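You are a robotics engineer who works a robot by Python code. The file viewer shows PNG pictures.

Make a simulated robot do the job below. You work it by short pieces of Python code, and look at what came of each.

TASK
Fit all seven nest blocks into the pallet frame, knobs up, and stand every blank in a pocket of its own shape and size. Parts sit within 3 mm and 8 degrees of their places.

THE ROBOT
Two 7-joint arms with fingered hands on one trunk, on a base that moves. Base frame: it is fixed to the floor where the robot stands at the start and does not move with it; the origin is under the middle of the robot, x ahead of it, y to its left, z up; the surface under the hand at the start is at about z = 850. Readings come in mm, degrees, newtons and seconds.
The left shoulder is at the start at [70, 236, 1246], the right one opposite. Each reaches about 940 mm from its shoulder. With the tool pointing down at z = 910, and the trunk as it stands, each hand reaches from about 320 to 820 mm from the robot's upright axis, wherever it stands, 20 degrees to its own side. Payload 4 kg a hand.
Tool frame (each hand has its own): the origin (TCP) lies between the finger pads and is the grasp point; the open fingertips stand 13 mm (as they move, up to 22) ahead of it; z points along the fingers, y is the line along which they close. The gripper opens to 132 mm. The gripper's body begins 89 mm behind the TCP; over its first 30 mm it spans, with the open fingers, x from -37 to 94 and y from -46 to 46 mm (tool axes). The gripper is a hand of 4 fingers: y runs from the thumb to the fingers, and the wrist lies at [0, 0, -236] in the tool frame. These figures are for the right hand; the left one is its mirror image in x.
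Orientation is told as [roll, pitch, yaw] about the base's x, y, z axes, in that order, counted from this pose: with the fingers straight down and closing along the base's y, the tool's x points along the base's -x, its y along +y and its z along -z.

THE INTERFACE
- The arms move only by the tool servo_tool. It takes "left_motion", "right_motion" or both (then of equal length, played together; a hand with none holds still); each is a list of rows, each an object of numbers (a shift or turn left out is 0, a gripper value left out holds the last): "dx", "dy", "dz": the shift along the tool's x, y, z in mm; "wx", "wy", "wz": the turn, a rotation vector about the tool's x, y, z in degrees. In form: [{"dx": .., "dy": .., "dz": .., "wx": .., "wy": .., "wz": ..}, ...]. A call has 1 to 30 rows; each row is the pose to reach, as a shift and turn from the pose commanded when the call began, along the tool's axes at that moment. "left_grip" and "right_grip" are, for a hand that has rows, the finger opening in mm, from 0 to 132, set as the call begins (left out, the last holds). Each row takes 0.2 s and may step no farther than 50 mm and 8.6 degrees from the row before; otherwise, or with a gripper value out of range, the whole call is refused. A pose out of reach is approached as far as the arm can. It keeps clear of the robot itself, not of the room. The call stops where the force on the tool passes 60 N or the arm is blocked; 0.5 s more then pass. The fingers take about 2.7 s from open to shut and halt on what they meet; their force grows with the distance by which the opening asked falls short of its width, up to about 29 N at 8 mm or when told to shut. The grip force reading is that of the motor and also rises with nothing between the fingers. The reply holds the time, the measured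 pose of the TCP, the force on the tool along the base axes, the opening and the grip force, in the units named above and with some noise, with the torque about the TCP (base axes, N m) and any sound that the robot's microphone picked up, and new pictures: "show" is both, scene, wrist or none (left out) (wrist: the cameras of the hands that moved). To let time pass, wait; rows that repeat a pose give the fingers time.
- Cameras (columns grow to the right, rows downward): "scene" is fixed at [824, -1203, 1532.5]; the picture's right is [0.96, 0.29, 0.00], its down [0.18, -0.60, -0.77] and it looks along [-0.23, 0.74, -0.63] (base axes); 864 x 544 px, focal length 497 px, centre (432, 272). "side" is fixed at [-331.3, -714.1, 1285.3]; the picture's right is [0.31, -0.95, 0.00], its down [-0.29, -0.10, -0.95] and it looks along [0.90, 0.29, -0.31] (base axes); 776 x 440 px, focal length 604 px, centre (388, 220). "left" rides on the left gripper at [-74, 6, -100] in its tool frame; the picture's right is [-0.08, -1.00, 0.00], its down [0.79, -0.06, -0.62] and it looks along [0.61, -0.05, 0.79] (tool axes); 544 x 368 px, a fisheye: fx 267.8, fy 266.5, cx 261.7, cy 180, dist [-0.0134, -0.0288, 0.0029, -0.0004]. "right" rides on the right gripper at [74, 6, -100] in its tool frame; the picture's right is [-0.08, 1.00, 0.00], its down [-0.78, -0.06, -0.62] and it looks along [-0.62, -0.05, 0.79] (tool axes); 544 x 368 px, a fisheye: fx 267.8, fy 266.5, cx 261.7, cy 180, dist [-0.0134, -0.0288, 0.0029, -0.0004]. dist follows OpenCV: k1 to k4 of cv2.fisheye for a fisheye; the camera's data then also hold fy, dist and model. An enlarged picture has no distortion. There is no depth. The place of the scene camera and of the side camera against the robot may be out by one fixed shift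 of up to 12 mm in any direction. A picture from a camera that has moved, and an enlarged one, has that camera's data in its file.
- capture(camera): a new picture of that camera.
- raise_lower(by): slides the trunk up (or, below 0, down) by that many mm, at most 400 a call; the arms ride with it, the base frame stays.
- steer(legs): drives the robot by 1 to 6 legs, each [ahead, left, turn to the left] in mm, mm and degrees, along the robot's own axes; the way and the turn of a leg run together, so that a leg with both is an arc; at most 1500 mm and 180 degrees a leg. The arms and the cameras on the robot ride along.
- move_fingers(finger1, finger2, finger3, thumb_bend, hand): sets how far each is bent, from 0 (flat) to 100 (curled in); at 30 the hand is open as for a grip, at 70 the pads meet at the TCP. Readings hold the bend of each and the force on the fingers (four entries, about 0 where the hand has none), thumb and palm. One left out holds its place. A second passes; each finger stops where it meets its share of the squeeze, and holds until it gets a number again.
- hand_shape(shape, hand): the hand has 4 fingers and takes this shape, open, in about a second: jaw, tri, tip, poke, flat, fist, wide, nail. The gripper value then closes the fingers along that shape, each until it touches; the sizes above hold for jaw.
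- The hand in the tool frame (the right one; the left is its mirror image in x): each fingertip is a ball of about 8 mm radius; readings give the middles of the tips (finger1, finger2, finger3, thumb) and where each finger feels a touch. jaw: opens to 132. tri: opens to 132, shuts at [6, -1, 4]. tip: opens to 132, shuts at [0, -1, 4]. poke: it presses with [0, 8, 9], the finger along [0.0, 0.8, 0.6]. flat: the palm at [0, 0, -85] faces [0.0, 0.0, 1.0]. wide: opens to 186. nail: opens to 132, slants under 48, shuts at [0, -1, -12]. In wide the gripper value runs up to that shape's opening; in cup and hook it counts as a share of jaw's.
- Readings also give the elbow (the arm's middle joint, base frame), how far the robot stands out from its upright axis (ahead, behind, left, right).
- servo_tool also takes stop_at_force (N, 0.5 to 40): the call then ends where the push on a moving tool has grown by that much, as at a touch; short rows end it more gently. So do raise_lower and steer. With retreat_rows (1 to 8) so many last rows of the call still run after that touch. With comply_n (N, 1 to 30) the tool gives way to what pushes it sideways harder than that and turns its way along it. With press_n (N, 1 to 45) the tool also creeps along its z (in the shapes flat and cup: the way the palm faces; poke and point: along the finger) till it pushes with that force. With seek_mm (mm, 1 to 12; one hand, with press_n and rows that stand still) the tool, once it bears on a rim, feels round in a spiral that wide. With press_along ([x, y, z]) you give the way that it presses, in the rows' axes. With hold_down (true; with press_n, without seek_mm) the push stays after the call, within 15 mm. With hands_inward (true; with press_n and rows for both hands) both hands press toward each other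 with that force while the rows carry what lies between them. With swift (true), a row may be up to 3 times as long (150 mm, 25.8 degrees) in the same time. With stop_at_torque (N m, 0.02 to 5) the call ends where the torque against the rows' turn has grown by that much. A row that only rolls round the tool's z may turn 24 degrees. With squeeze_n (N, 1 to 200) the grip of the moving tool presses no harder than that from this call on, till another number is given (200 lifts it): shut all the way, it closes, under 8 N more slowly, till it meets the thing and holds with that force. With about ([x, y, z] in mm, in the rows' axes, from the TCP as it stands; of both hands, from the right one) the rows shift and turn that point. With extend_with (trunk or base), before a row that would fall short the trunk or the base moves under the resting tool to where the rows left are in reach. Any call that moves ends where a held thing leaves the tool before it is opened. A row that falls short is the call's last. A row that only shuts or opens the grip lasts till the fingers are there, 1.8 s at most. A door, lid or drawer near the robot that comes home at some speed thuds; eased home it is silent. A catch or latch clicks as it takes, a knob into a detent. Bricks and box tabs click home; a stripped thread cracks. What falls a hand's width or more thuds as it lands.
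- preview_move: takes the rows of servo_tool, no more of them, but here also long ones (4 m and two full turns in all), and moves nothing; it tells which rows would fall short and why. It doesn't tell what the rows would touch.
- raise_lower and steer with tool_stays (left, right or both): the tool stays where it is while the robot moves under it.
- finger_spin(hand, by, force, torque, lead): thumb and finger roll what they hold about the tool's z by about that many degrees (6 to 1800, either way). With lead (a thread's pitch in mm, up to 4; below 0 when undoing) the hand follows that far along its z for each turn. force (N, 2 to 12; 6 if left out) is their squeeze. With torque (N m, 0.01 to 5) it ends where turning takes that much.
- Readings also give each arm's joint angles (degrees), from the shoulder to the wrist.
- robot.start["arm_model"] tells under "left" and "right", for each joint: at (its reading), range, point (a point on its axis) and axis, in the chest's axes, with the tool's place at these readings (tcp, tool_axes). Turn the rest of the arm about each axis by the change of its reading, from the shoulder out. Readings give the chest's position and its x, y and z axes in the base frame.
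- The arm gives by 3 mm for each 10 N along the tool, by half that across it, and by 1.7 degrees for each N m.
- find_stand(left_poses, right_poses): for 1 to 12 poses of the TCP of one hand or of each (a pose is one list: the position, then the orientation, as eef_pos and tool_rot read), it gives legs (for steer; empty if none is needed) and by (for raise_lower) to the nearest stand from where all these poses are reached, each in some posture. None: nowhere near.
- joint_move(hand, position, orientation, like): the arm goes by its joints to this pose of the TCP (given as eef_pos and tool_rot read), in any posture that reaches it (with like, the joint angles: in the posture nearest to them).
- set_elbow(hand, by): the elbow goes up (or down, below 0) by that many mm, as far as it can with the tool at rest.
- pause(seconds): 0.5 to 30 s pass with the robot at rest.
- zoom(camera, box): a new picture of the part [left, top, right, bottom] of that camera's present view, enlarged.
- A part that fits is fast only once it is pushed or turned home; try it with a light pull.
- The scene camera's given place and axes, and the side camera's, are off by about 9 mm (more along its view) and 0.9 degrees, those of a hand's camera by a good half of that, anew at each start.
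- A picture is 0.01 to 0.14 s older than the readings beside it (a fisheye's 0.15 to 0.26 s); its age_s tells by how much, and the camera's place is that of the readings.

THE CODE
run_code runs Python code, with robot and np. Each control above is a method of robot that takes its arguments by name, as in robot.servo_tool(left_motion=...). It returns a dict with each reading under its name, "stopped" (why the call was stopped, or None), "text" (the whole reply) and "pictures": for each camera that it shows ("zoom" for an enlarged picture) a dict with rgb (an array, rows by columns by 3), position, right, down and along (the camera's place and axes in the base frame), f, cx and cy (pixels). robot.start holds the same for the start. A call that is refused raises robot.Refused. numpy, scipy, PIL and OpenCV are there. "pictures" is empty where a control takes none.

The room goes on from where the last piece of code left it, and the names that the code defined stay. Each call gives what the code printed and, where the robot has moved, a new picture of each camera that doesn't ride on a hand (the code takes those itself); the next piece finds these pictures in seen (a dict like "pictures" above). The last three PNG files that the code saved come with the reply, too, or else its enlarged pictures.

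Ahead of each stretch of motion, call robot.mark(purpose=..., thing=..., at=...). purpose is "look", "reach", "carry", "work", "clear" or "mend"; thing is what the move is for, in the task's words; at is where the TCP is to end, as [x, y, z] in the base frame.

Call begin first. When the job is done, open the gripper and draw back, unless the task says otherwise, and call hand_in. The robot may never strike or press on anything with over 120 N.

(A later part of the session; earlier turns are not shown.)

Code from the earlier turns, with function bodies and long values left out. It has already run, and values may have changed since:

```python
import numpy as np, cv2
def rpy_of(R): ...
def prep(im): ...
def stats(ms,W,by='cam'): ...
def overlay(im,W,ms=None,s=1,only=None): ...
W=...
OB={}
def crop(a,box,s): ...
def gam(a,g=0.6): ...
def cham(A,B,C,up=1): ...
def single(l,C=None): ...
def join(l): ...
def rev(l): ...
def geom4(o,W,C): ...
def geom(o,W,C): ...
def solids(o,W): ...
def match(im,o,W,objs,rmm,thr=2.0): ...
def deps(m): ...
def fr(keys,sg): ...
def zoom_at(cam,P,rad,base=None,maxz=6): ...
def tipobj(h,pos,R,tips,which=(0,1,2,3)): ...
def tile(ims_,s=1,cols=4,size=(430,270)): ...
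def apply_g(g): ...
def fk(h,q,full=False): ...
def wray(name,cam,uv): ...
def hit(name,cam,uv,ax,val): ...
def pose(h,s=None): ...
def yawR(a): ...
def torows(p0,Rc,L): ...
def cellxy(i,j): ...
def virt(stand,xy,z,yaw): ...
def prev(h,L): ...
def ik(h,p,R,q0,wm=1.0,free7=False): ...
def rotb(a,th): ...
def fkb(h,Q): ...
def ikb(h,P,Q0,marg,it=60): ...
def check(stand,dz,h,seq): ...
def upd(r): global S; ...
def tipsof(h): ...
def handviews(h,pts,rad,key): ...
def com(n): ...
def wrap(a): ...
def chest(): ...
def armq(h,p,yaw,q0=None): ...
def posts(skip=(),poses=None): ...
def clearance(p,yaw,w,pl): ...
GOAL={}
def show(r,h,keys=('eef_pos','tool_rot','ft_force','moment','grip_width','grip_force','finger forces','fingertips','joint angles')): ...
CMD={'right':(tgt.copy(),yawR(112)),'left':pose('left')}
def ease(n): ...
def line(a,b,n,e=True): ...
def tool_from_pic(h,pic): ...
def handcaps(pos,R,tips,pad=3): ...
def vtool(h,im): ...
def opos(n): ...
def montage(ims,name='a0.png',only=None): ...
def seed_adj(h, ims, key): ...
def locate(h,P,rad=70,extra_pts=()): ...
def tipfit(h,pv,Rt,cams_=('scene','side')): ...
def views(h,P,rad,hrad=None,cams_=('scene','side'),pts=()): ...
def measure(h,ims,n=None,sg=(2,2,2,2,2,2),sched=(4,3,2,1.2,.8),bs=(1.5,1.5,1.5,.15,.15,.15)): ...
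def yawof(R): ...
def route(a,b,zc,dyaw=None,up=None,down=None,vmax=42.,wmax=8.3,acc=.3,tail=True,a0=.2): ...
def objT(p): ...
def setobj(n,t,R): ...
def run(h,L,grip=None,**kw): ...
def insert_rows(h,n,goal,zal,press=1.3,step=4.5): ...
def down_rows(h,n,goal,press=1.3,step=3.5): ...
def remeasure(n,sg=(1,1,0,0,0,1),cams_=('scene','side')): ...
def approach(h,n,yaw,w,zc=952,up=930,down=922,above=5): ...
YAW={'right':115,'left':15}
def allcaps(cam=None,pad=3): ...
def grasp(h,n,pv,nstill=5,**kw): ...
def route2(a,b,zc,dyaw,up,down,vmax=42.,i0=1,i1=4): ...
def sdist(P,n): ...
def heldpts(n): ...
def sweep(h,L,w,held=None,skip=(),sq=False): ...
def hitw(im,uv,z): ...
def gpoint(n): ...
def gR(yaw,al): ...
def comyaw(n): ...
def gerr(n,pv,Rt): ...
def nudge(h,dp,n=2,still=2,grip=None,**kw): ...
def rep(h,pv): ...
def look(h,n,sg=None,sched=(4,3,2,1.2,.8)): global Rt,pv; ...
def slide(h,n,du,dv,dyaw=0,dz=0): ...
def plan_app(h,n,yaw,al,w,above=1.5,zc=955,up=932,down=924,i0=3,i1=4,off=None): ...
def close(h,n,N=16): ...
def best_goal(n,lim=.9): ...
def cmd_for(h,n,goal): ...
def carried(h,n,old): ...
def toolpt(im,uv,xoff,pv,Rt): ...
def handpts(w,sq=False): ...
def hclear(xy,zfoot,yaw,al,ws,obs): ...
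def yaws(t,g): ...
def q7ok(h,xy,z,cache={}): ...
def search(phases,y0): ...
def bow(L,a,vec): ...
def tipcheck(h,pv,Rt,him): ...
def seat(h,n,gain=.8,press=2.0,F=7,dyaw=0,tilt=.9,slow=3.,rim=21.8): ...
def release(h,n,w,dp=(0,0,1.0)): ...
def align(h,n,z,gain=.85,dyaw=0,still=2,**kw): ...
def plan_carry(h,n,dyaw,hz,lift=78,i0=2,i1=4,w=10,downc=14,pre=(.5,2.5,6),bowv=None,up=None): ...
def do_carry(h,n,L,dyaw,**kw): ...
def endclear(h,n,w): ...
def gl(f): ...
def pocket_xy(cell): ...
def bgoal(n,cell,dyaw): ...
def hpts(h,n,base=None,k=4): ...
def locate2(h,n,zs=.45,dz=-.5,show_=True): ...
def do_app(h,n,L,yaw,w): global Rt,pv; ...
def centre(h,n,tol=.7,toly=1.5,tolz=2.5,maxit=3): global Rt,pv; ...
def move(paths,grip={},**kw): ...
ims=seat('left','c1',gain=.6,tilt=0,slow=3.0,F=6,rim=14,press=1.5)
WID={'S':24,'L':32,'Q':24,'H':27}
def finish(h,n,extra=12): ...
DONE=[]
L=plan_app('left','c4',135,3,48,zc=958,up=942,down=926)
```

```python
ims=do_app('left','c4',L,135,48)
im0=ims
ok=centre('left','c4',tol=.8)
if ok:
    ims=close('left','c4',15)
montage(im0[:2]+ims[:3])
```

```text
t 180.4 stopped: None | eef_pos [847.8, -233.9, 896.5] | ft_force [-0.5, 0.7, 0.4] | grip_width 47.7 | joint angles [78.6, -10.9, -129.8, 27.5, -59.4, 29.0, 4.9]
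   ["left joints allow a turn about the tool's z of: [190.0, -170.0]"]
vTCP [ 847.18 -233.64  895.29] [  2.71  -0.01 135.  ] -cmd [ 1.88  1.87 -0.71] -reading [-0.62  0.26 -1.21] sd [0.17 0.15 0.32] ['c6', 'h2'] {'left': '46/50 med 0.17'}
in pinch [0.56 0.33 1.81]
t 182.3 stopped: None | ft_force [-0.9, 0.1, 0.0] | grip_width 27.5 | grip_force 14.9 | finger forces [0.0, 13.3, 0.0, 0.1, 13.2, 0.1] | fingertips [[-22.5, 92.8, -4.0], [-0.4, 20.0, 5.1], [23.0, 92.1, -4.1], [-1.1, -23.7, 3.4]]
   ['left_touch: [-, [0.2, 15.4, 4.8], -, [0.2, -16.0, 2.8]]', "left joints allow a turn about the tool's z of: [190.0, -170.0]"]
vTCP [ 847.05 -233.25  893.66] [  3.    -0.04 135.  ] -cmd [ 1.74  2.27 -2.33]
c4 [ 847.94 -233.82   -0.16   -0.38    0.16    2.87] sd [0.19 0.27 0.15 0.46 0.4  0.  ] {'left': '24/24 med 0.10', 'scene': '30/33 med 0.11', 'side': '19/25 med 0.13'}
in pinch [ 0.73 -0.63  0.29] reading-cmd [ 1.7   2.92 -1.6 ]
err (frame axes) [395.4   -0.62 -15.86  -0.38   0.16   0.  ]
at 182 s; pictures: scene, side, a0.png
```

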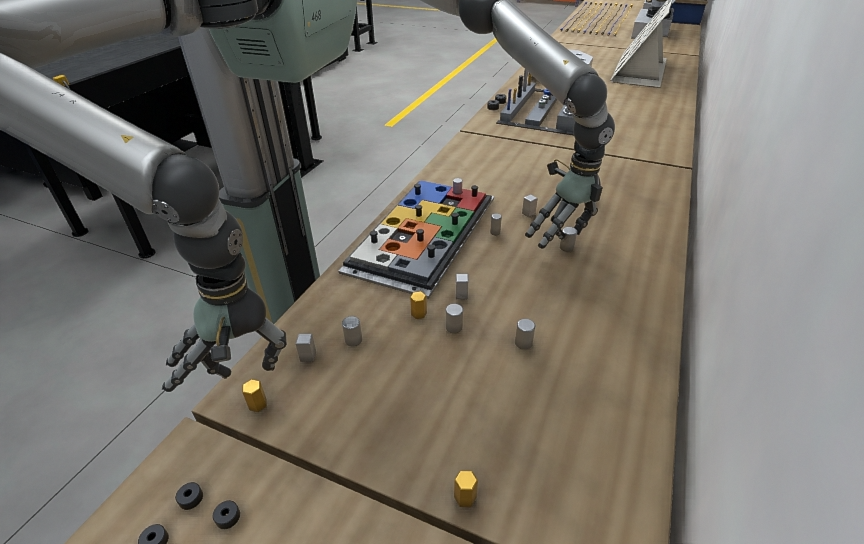

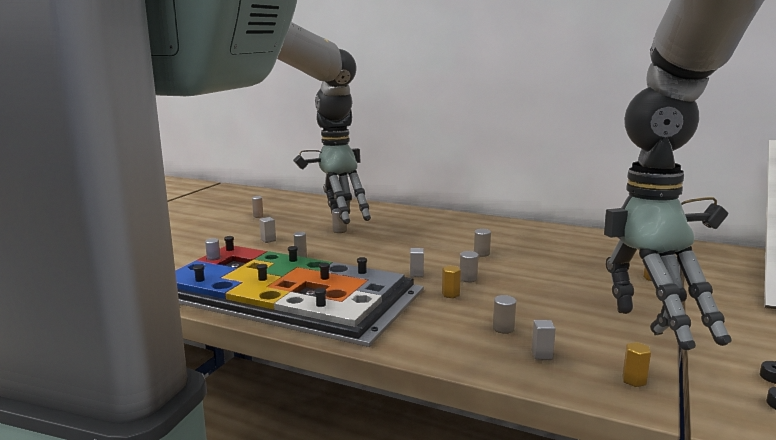

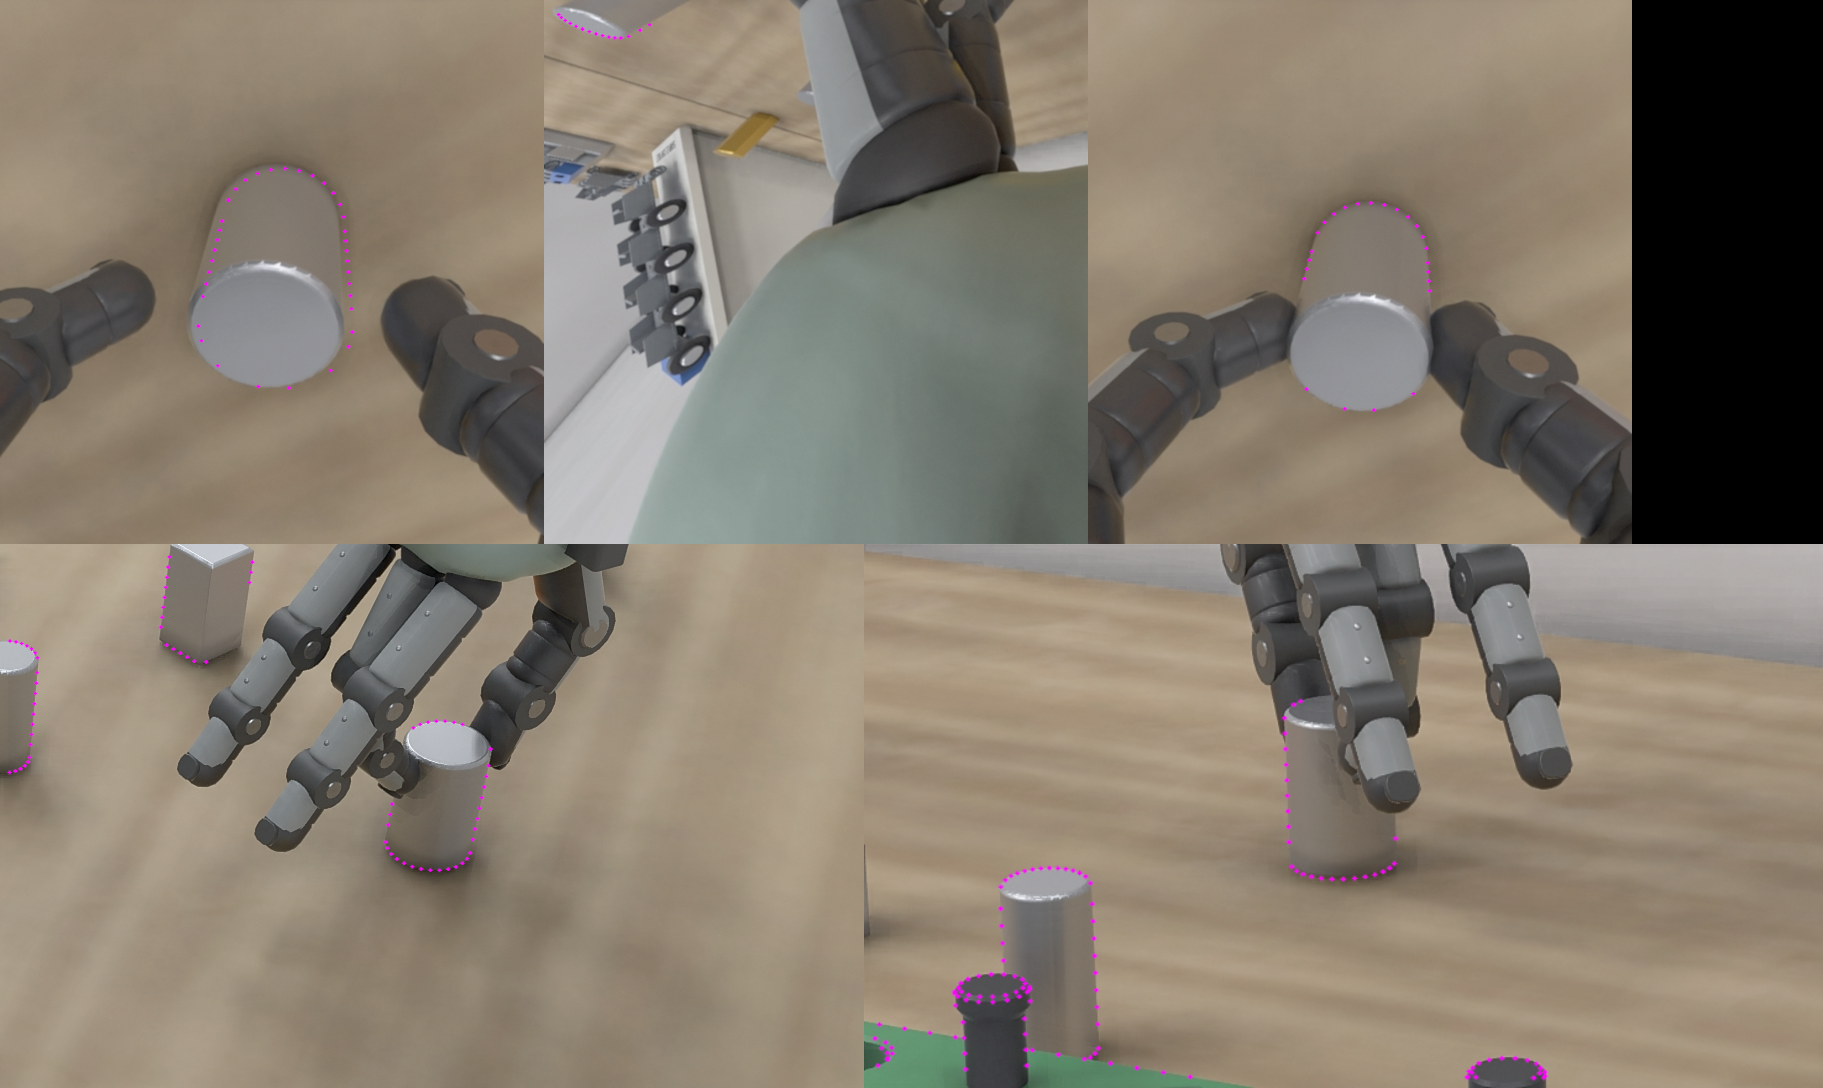

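```python
W['p_c4'][2:5]=0
bgoal('c4',(0,5),0)
L=plan_carry('left','c4',0,18.5,lift=72,w=28,downc=20)
for p_,R_ in L: print(np.round(p_,1), np.round(rpy_of(R_),1))
endclear('left','c4',(28,44))
```

```text
rows 21 turn 0 [(4.5, 'blue', 'held', 19), (8.0, 'yellow', 'held', 19), (16.3, 'frame', 'held', 19), (24.5, 'c3', 'held', 9)] every row is in reach
[ 845.3 -235.5  896.5] [  3.   0. 135.]
[ 845.3 -235.5  898.5] [  3.   0. 135.]
[ 845.3 -235.5  902. ] [  3.   0. 135.]
[ 845.3 -235.5  909.4] [  3.   0. 135.]
[ 845.3 -235.5  928. ] [  3.   0. 135.]
[ 843.  -235.3  957.2] [  3.   0. 135.]
[ 806.9 -231.1  967.9] [  3.   0. 135.]
[ 768.1 -226.6  968. ] [  3.   0. 135.]
[ 729.4 -222.1  968. ] [  3.   0. 135.]
[ 690.6 -217.7  968. ] [  3.   0. 135.]
[ 651.9 -213.2  968. ] [  3.   0. 135.]
[ 613.2 -208.7  968. ] [  3.   0. 135.]
[ 574.4 -204.3  968. ] [  3.   0. 135.]
[ 535.7 -199.8  968. ] [  3.   0. 135.]
[ 496.9 -195.3  968. ] [  3.   0. 135.]
[ 464.2 -191.5  963.7] [  3.   0. 135.]
[ 452.5 -190.2  947.9] [  3.   0. 135.]
[ 452.5 -190.2  936. ] [  3.   0. 135.]
[ 452.5 -190.2  931.4] [  3.   0. 135.]
[ 452.5 -190.2  930.2] [  3.   0. 135.]
[ 452.5 -190.2  930.2] [  3.   0. 135.]
clearance at the end [[(11.2, 'blue'), (15.5, 'yellow')], [(10.2, 'blue'), (14.7, 'yellow')]]
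at 182 s; pictures: scene, side
```

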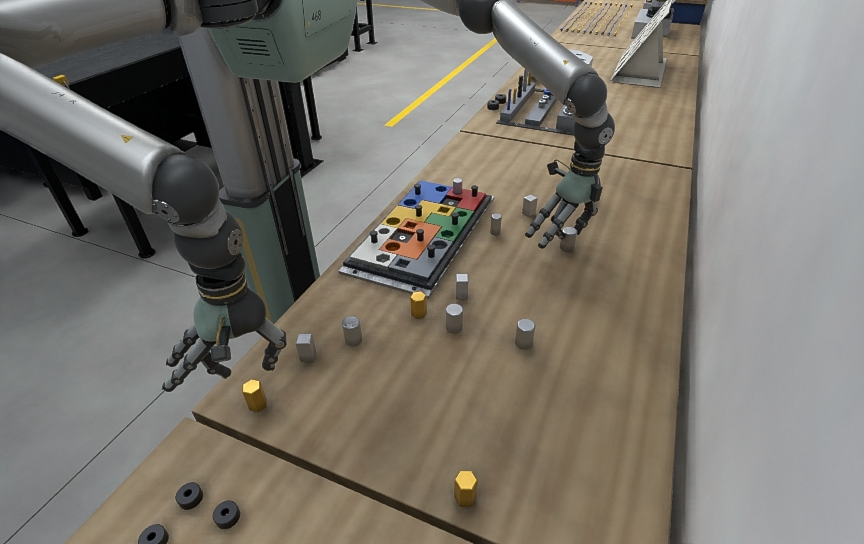

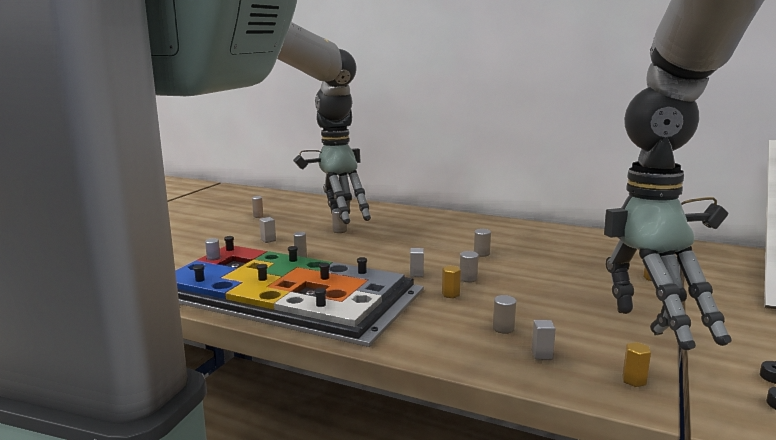

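```python
ims=do_carry('left','c4',L,0)
montage(ims)
```

```text
t 187.5 stopped: None | eef_pos [454.5, -190.1, 930.6] | tool_rot [2.9, 0.1, 134.9] | ft_force [-0.1, -0.9, -3.0] | grip_width 27.6 | finger forces [0.0, 12.9, 0.0, 0.1, 12.9, 0.1] | joint angles [79.2, 18.7, -117.4, 131.7, -69.9, -26.9, 64.8]
   ['left_touch: [-, [-0.8, 15.6, 4.6], -, [0.3, -15.5, 3.4]]', "left joints allow a turn about the tool's z of: [240.0, -110.0]"]
vTCP [ 453.99 -188.99  929.93] [  2.9   -0.01 134.96] -cmd [ 1.48  1.21 -0.27]
c4 [ 454.77 -189.04   34.6     1.34    1.21    2.87] sd [0.16 0.17 0.1  0.55 0.45 0.  ] {'left': '22/25 med 0.16', 'scene': '32/32 med 0.07', 'side': '16/20 med 0.15'}
in pinch [ 1.65 -0.66  1.82] reading-cmd [1.99 0.1  0.4 ]
err (frame axes) [-0.31 -0.57 18.9   1.34  1.21  0.  ]
at 187 s; pictures: scene, side, a0.png
```

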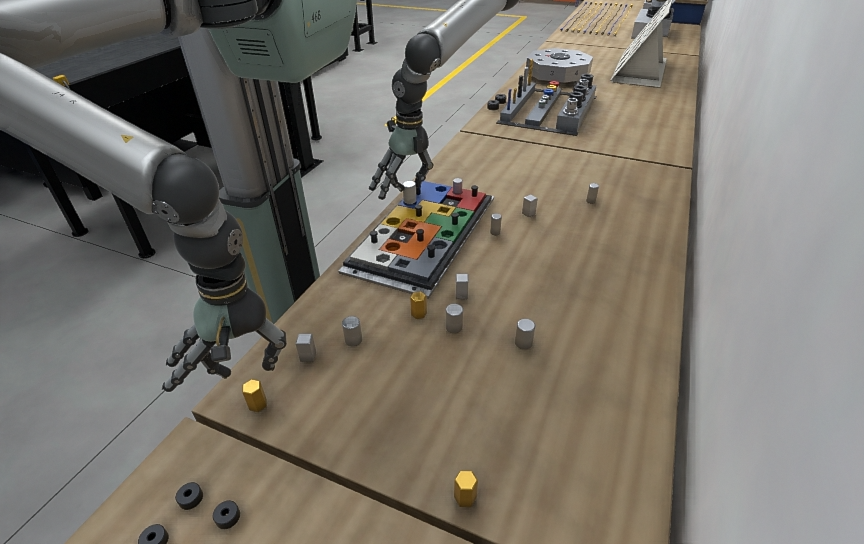

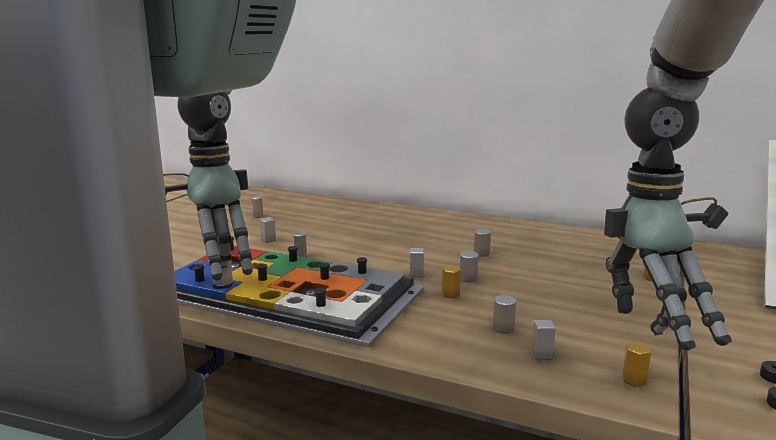

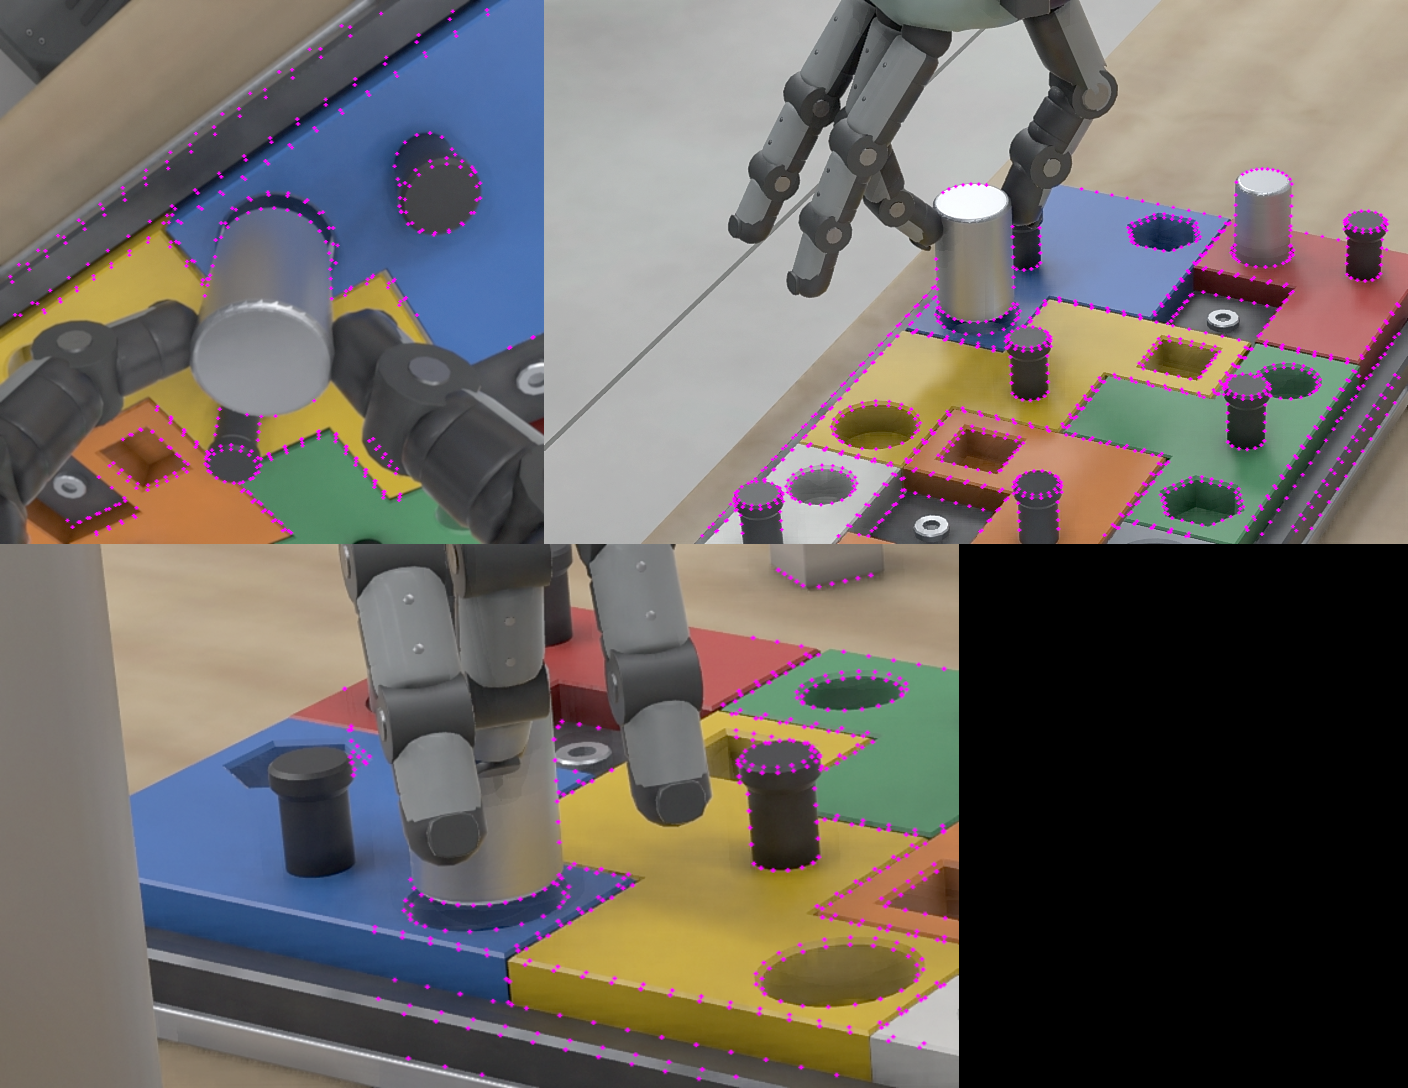

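```python
ims=seat('left','c4',gain=.7,tilt=.5,slow=3.2,F=7,rim=14,press=1.5)
montage(ims)
```

```text
t 190.3 stopped: stopped in row 11 (left hand): the force on the tool changed by as much as was asked; the commanded pose now lies on the row's line, as far along as the tool got | ft_force [0.3, 1.1, -0.2] | moment [0.05, -0.04, 0.02] | finger forces [0.1, 13.3, 0.0, 0.0, 14.6, 0.0]
   ['left_touch: [-, [-0.6, 15.5, 4.4], -, [0.2, -16.5, 2.9]]', "left joints allow a turn about the tool's z of: [240.0, -110.0]", "stopped in row 11 (left hand): the force on the tool changed by as much as was asked; the commanded pose now lies on the row's line, as far along as the tool got"]
vTCP [ 453.46 -188.51  910.83] [  2.89   0.97 134.89] -cmd [ 1.18  0.78 -0.19]
c4 [ 454.31 -189.13   15.77    0.7     0.95    2.87] sd [0.46 0.54 0.17 1.19 1.   0.  ] {'left': '9/10 med 0.06', 'scene': '13/14 med 0.05', 'side': '4/4 med 0.03'}
in pinch [ 1.56 -0.48  1.58] reading-cmd [ 0.22  0.09 -0.02]
err (frame axes) [-0.76 -0.72  0.07  0.7   0.95  0.  ]
at 190 s; pictures: scene, side, a0.png
```

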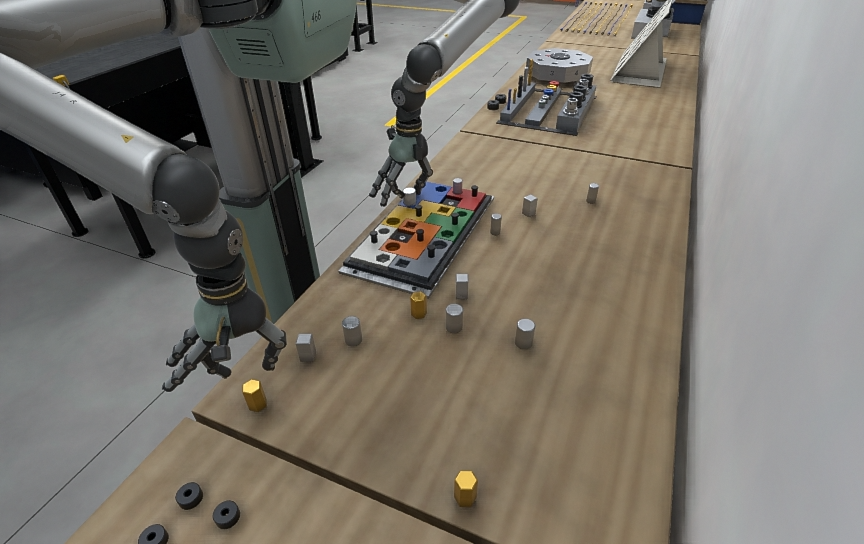

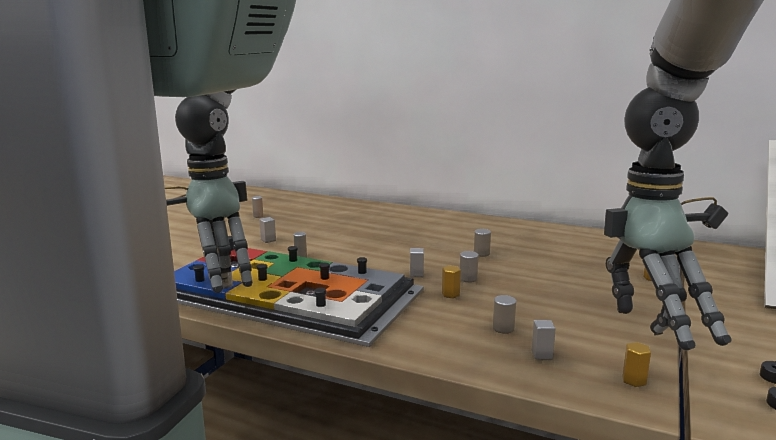

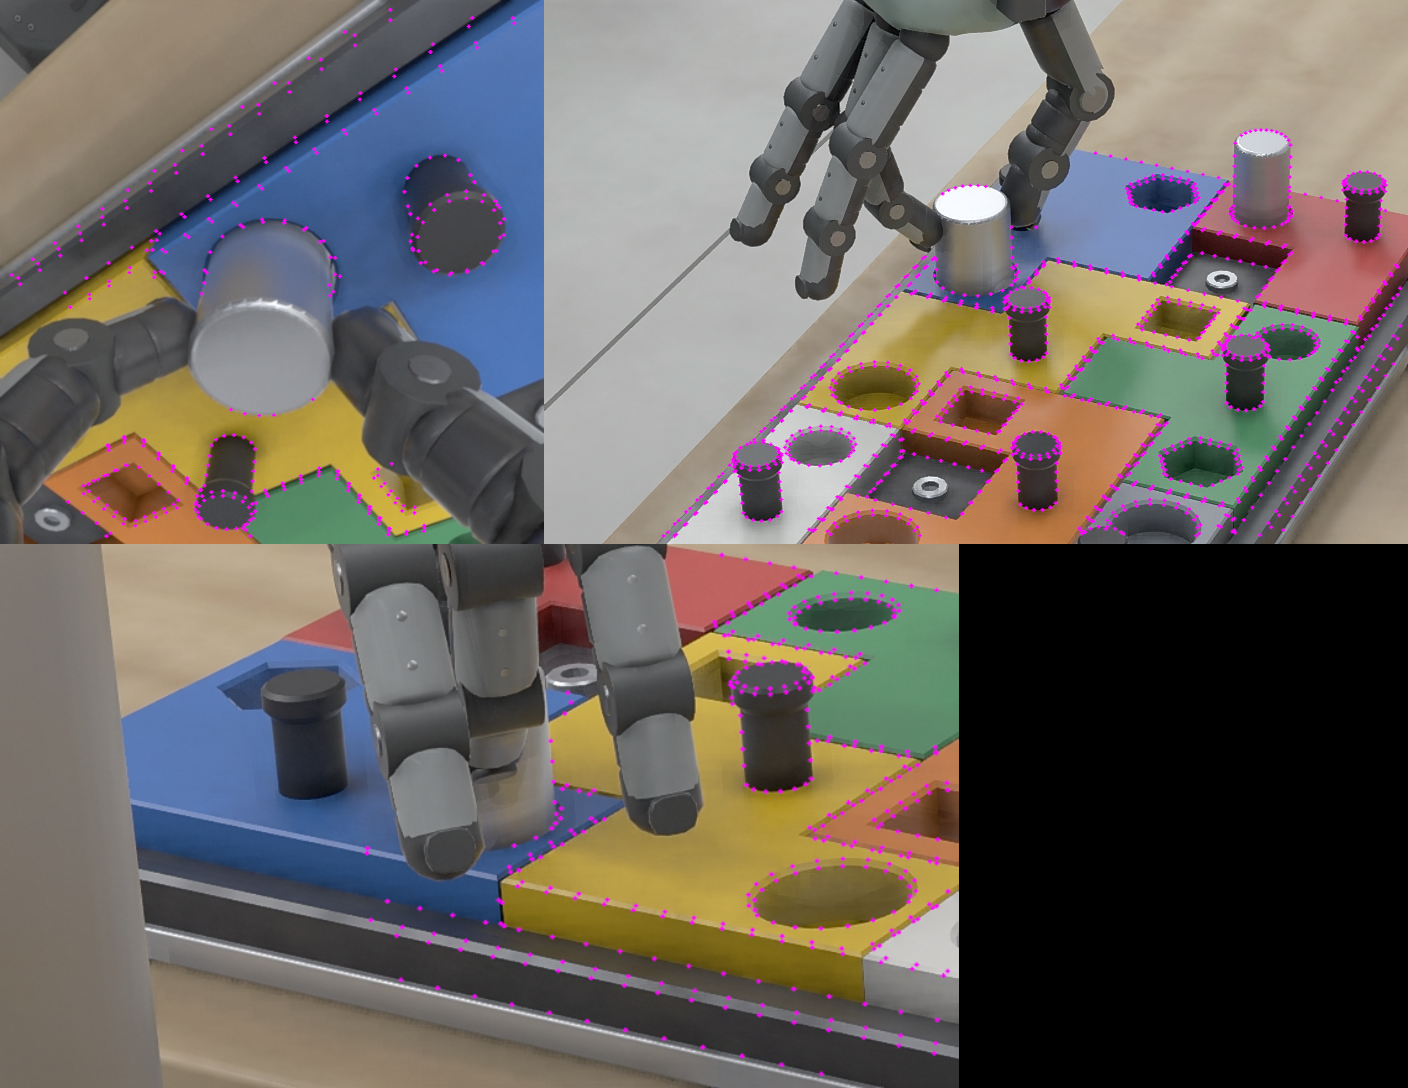

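```python
finish('left','c4')
OFFL=np.array([1.9,1.5,-1.0])
L=plan_app('left','c3',150,3,44,zc=958,up=944,down=926,above=1.0)
for p_,R_ in L: print(np.round(p_,1), np.round(rpy_of(R_),1))
```

```text
t 191.6 stopped: None | ft_force [-0.3, 0.3, -0.8] | grip_width 44.0 | finger forces [0.0, 0.0, 0.0, 0.0, 0.0, 0.0]
   ["left joints allow a turn about the tool's z of: [240.0, -110.0]"]
rows 14 turn 15 [(4.1, 'c4', 'hand', 0), (8.9, 'c3', 'hand', 10), (11.1, 'blue', 'hand', 0), (18.5, 'yellow', 'hand', 0)] every row is in reach
[ 452.3 -189.3  919.2] [  3.    0.9 135. ]
[ 452.3 -189.3  937.1] [  3.    0.9 135. ]
[ 468.4 -191.6  955.8] [  3.    0.9 135. ]
[ 505.5 -196.8  958. ] [  3.1   0.9 135.9]
[ 542.8 -202.   958. ] [  3.1   0.7 138. ]
[ 580.  -207.2  958. ] [  3.1   0.5 141. ]
[ 617.3 -212.5  958. ] [  3.1   0.4 144. ]
[ 654.1 -217.6  953.9] [  3.    0.2 147. ]
[ 676.7 -220.8  933.2] [  3.    0.1 149.1]
[ 677.5 -220.9  912.5] [  3.   0. 150.]
[ 677.5 -220.9  901.1] [  3.   0. 150.]
[ 677.5 -220.9  896.6] [  3.   0. 150.]
[ 677.5 -220.9  895.5] [  3.   0. 150.]
[ 677.5 -220.9  895.5] [  3.   0. 150.]
at 192 s; pictures: scene, side
```

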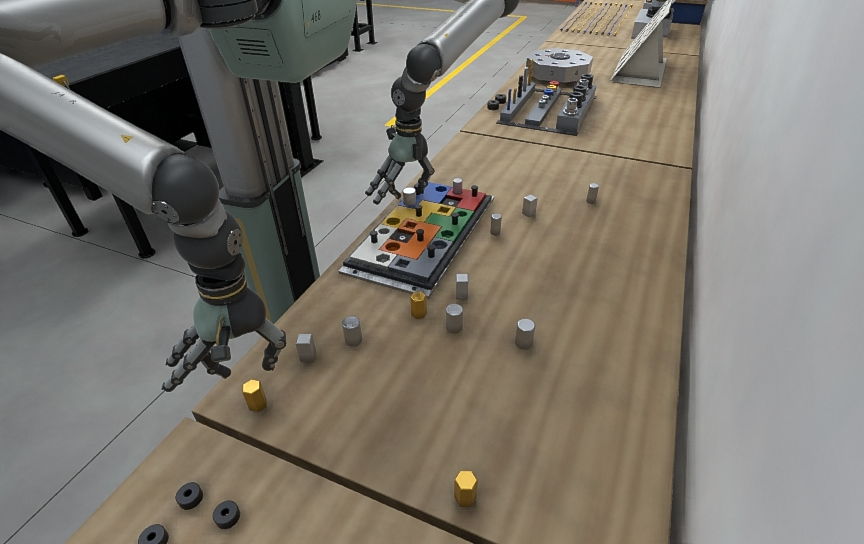

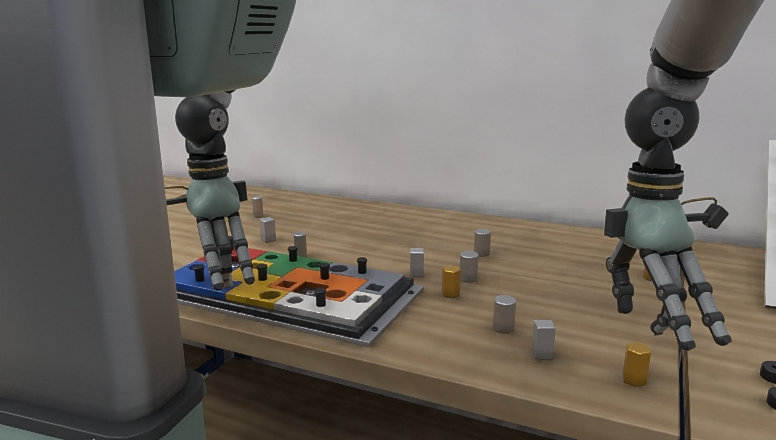

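```python
def pick(h,n,L,yaw,w,N,tol=.7):
    im0=do_app(h,n,L,yaw,w)
    ok=centre(h,n,tol=tol)
    ims=close(h,n,N) if ok else im0
    montage(ims[:3]); return ok
ok=pick('left','c3',L,150,None,13)
if ok:
    W['p_c3'][2:5]=0; bgoal('c3',(0,2),0)
    L=plan_carry('left','c3',0,18,lift=72,w=21,downc=20)
    for p_,R_ in L: print(np.round(p_,1), np.round(rpy_of(R_),1))
    endclear('left','c3',(21,36))
```

```text
t 194.5 stopped: None | eef_pos [678.8, -221.9, 896.7] | ft_force [-0.1, 0.5, 0.3] | grip_width 45.0 | joint angles [80.5, 16.0, -112.1, 90.0, -62.9, -7.3, 43.5]
   ["left joints allow a turn about the tool's z of: [230.0, -140.0]"]
vTCP [ 678.3  -221.17  895.75] [  2.9    0.23 150.01] -cmd [ 0.8  -0.26  0.26] -reading [-0.5   0.73 -0.95] sd [0.03 0.04 0.05] ['green', 'q1', 'q3', 'c2'] {'left': '1030/1830 med 0.26'}
in pinch [ 0.05 -2.18  2.15]
vTCP [ 679.7  -219.37  892.9 ] [  2.89   0.26 149.99] -cmd [ 1.43  0.32 -0.8 ] -reading [ 0.8   1.73 -0.1 ] sd [0.03 0.04 0.05] ['green', 'q1', 'q3', 'c2'] {'left': '989/1728 med 0.26'}
in pinch [-0.25  0.22 -0.58]
t 197.3 stopped: None | ft_force [0.2, -0.6, 0.3] | grip_width 20.0 | grip_force 13.1 | finger forces [0.0, 11.2, 0.0, 0.0, 11.1, 0.0] | fingertips [[-23.4, 89.5, -2.2], [0.0, 14.9, 5.7], [22.7, 90.8, -2.7], [0.6, -20.4, 2.3]]
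   ['left_touch: [-, [-0.3, 10.6, 4.8], -, [0.7, -13.7, 3.3]]', "left joints allow a turn about the tool's z of: [230.0, -140.0]"]
vTCP [ 679.73 -219.39  892.48] [  2.91   0.11 150.04] -cmd [ 1.46  0.3  -1.22]
c3 [ 680.16 -218.79    0.08   -1.37    0.39    0.13] sd [0.16 0.23 0.16 0.41 0.45 0.  ] {'left': '25/26 med 0.10', 'scene': '26/28 med 0.08', 'side': '15/15 med 0.09'}
in pinch [-0.38 -1.75 -1.18] reading-cmd [ 0.43 -1.51 -1.  ]
err (frame axes) [227.44 133.83 -15.62  -1.37   0.39   0.  ]
rows 17 turn 0 [(4.0, 'white', 'held', 15), (10.1, 'green', 'hand', 0), (11.8, 'yellow', 'held', 15), (15.7, 'orange', 'held', 15)] every row is in reach
[ 678.3 -219.7  894.2] [  3.   0. 150.]
[ 678.3 -219.7  896.2] [  3.   0. 150.]
[ 678.3 -219.7  899.7] [  3.   0. 150.]
[ 678.3 -219.7  907.7] [  3.   0. 150.]
[ 678.3 -219.7  927.7] [  3.   0. 150.]
[ 673.4 -221.8  957.9] [  3.   0. 150.]
[ 636.3 -238.4  965.7] [  3.   0. 150.]
[ 597.9 -255.4  965.7] [  3.   0. 150.]
[ 559.5 -272.5  965.7] [  3.   0. 150.]
[ 521.2 -289.6  965.7] [  3.   0. 150.]
[ 482.8 -306.6  965.7] [  3.   0. 150.]
[ 450.2 -321.1  962.2] [  3.   0. 150.]
[ 437.2 -327.   946.4] [  3.   0. 150.]
[ 437.2 -327.   933.7] [  3.   0. 150.]
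[ 437.2 -327.   928.7] [  3.   0. 150.]
[ 437.2 -327.   927.4] [  3.   0. 150.]
[ 437.2 -327.   927.4] [  3.   0. 150.]
clearance at the end [[(8.5, 'white'), (13.4, 'yellow')], [(5.7, 'white'), (12.8, 'yellow')]]
at 197 s; pictures: scene, side, a0.png
```

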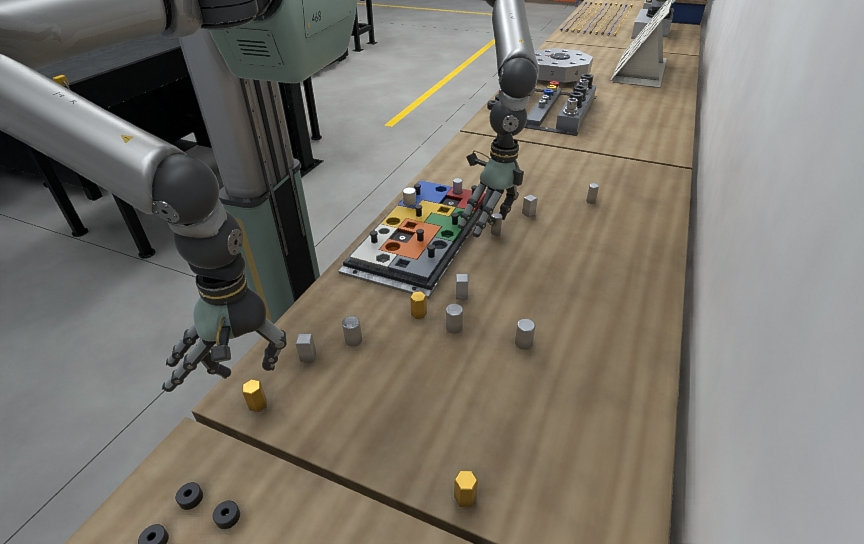

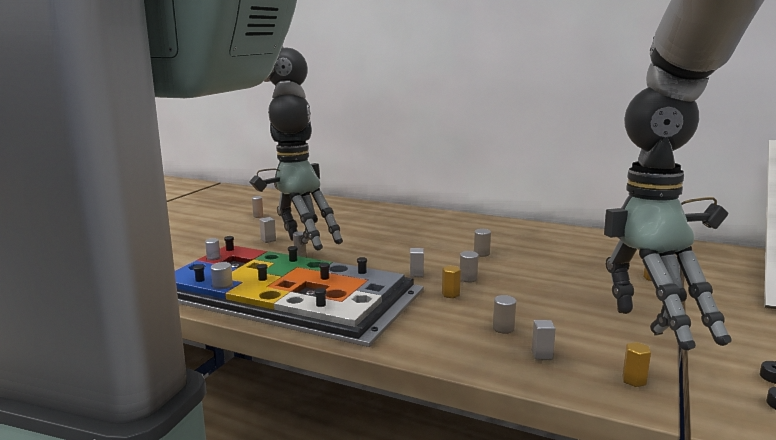

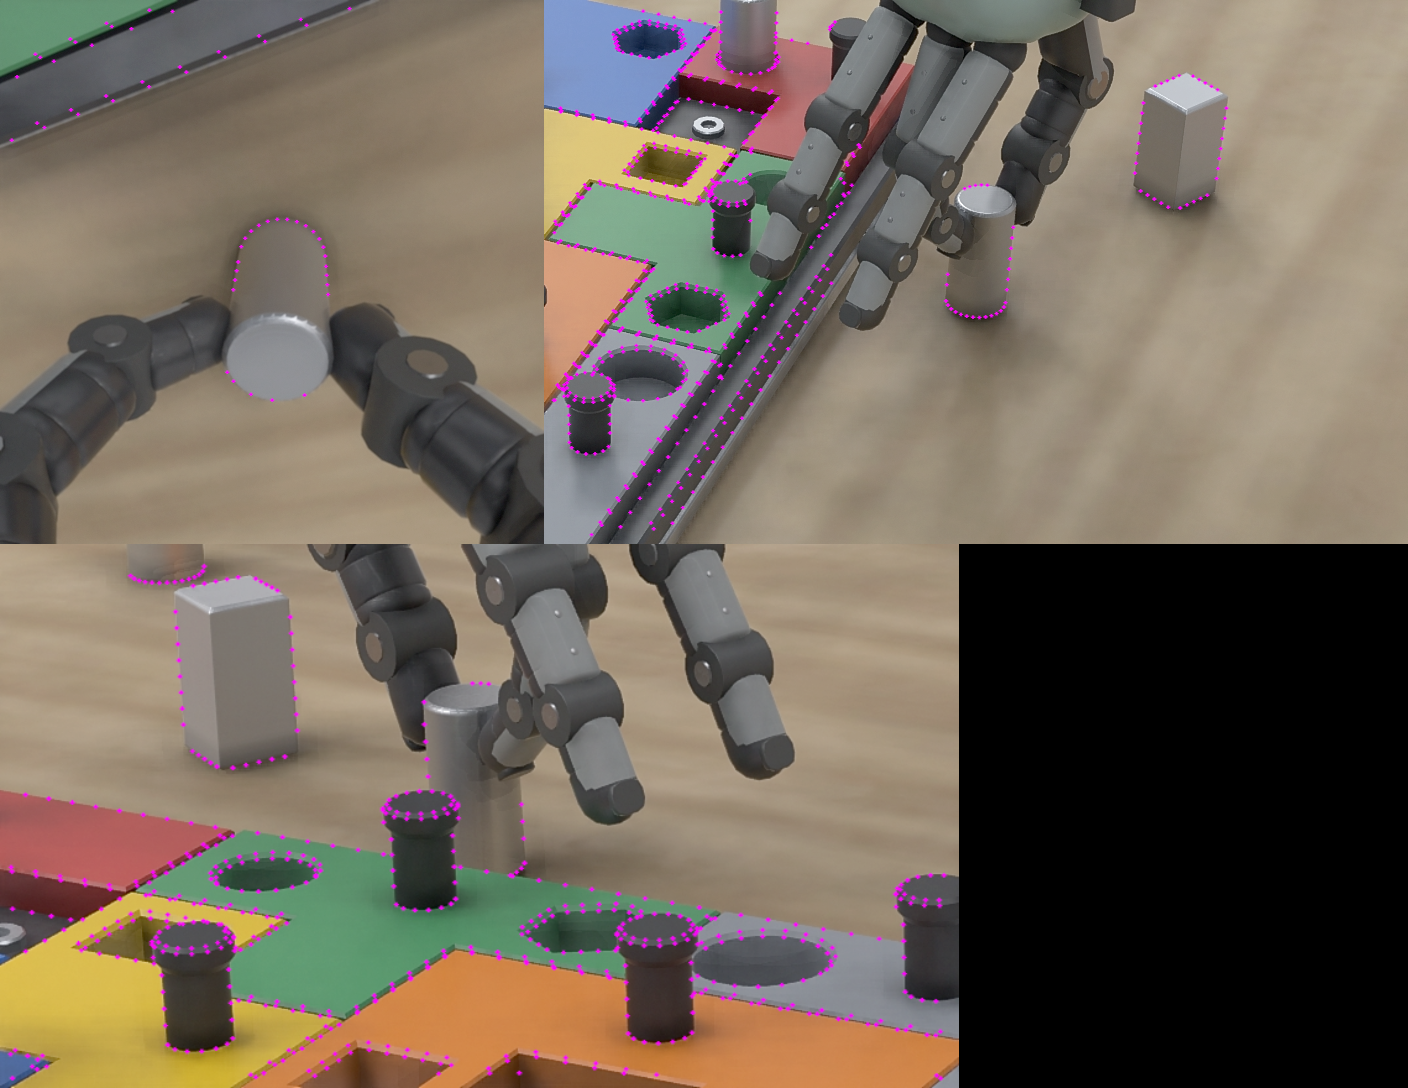

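```python
ims=do_carry('left','c3',L,0)
montage(ims)
```

```text
t 200.9 stopped: None | eef_pos [436.8, -326.9, 927.0] | tool_rot [3.1, 0.2, 149.9] | ft_force [-0.4, -0.2, -1.8] | grip_width 19.6 | finger forces [0.1, 11.0, 0.0, 0.1, 11.0, 0.0] | joint angles [81.2, -7.4, -116.3, 116.6, -67.8, -19.4, 91.8]
   ['left_touch: [-, [-0.2, 10.4, 4.9], -, [-0.6, -13.6, 3.2]]', "left joints allow a turn about the tool's z of: [270.0, -80.0]"]
vTCP [ 437.21 -326.94  926.9 ] [  2.9    0.28 150.01] -cmd [ 0.05  0.01 -0.5 ]
c3 [ 437.92 -326.35   33.67   -1.13    1.71    0.13] sd [0.17 0.15 0.1  0.45 0.52 0.  ] {'left': '13/23 med 0.30', 'scene': '28/29 med 0.09', 'side': '24/25 med 0.11'}
in pinch [ 0.74 -2.24 -0.35] reading-cmd [-0.36  0.05 -0.4 ]
err (frame axes) [-1.09 -0.43 17.97 -1.13  1.71  0.  ]
at 201 s; pictures: scene, side, a0.png
```

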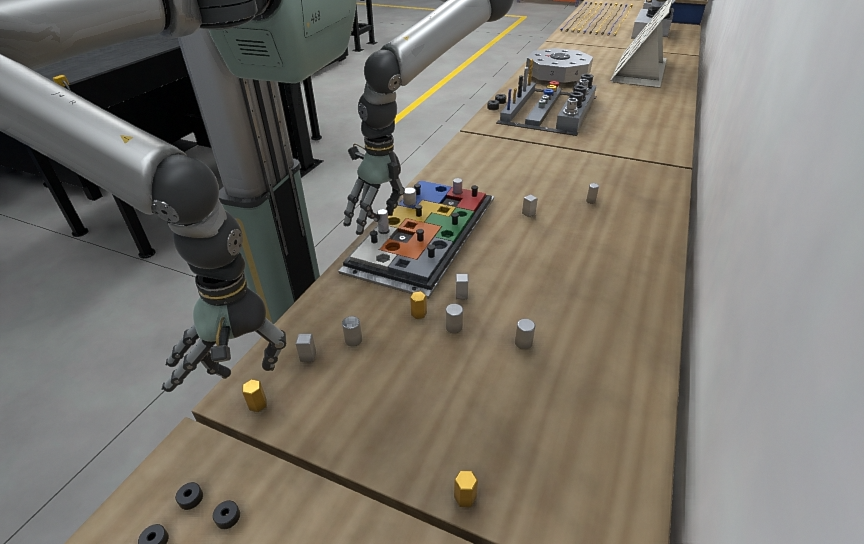

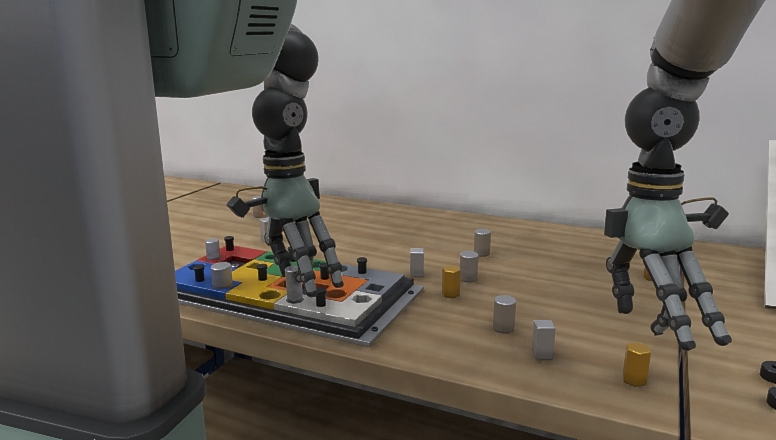

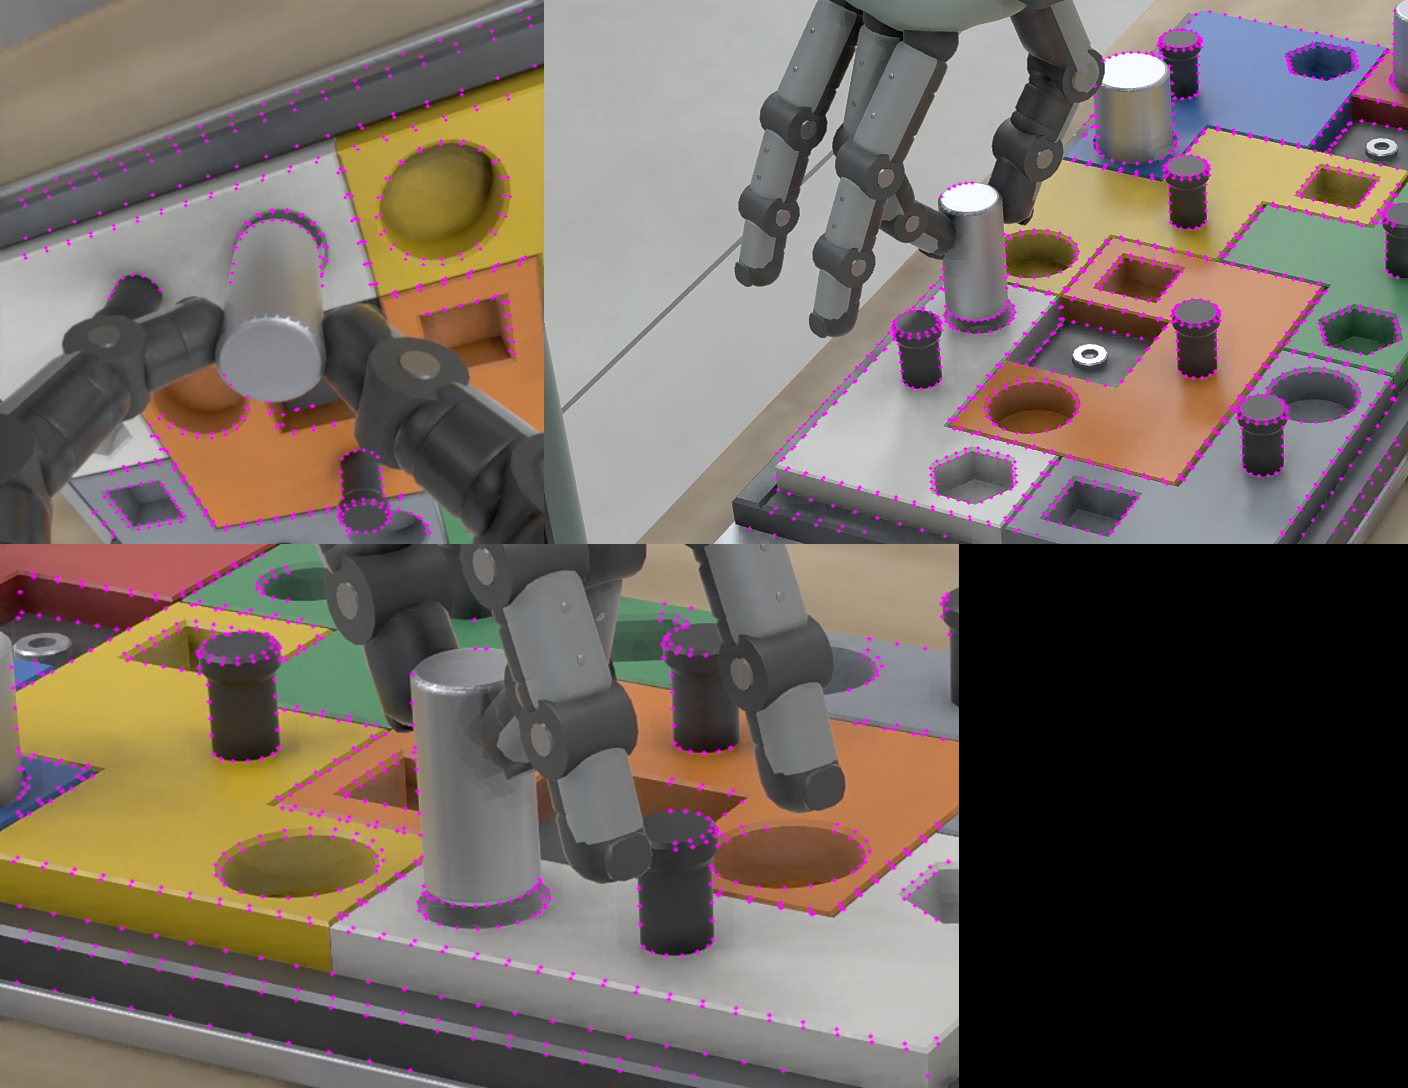

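```python
ims=seat('left','c3',gain=.85,tilt=.6,slow=3.2,F=6,rim=14,press=1.3)
montage(ims)
```

```text
t 203.3 stopped: None | ft_force [0.0, -1.4, 0.1] | moment [-0.03, -0.02, -0.02] | finger forces [0.0, 12.1, 0.0, 0.0, 11.2, 0.1]
   ['left_touch: [-, [0.4, 9.8, 5.5], -, [-0.1, -13.4, 2.8]]', "left joints allow a turn about the tool's z of: [270.0, -80.0]"]
vTCP [ 438.88 -326.85  908.32] [  1.6    0.65 150.01] -cmd [1.56 0.36 0.23]
c3 [ 439.17 -326.05   15.91   -1.08    1.62    0.13] sd [0.51 0.39 0.17 0.78 0.94 0.  ] {'left': '7/9 med 0.23', 'scene': '10/12 med 0.15', 'side': '9/10 med 0.12'}
in pinch [ 0.21 -2.04 -1.11] reading-cmd [ 1.47 -0.79  0.7 ]
err (frame axes) [ 0.12  0.02  0.21 -1.08  1.62  0.  ]
at 203 s; pictures: scene, side, a0.png
```

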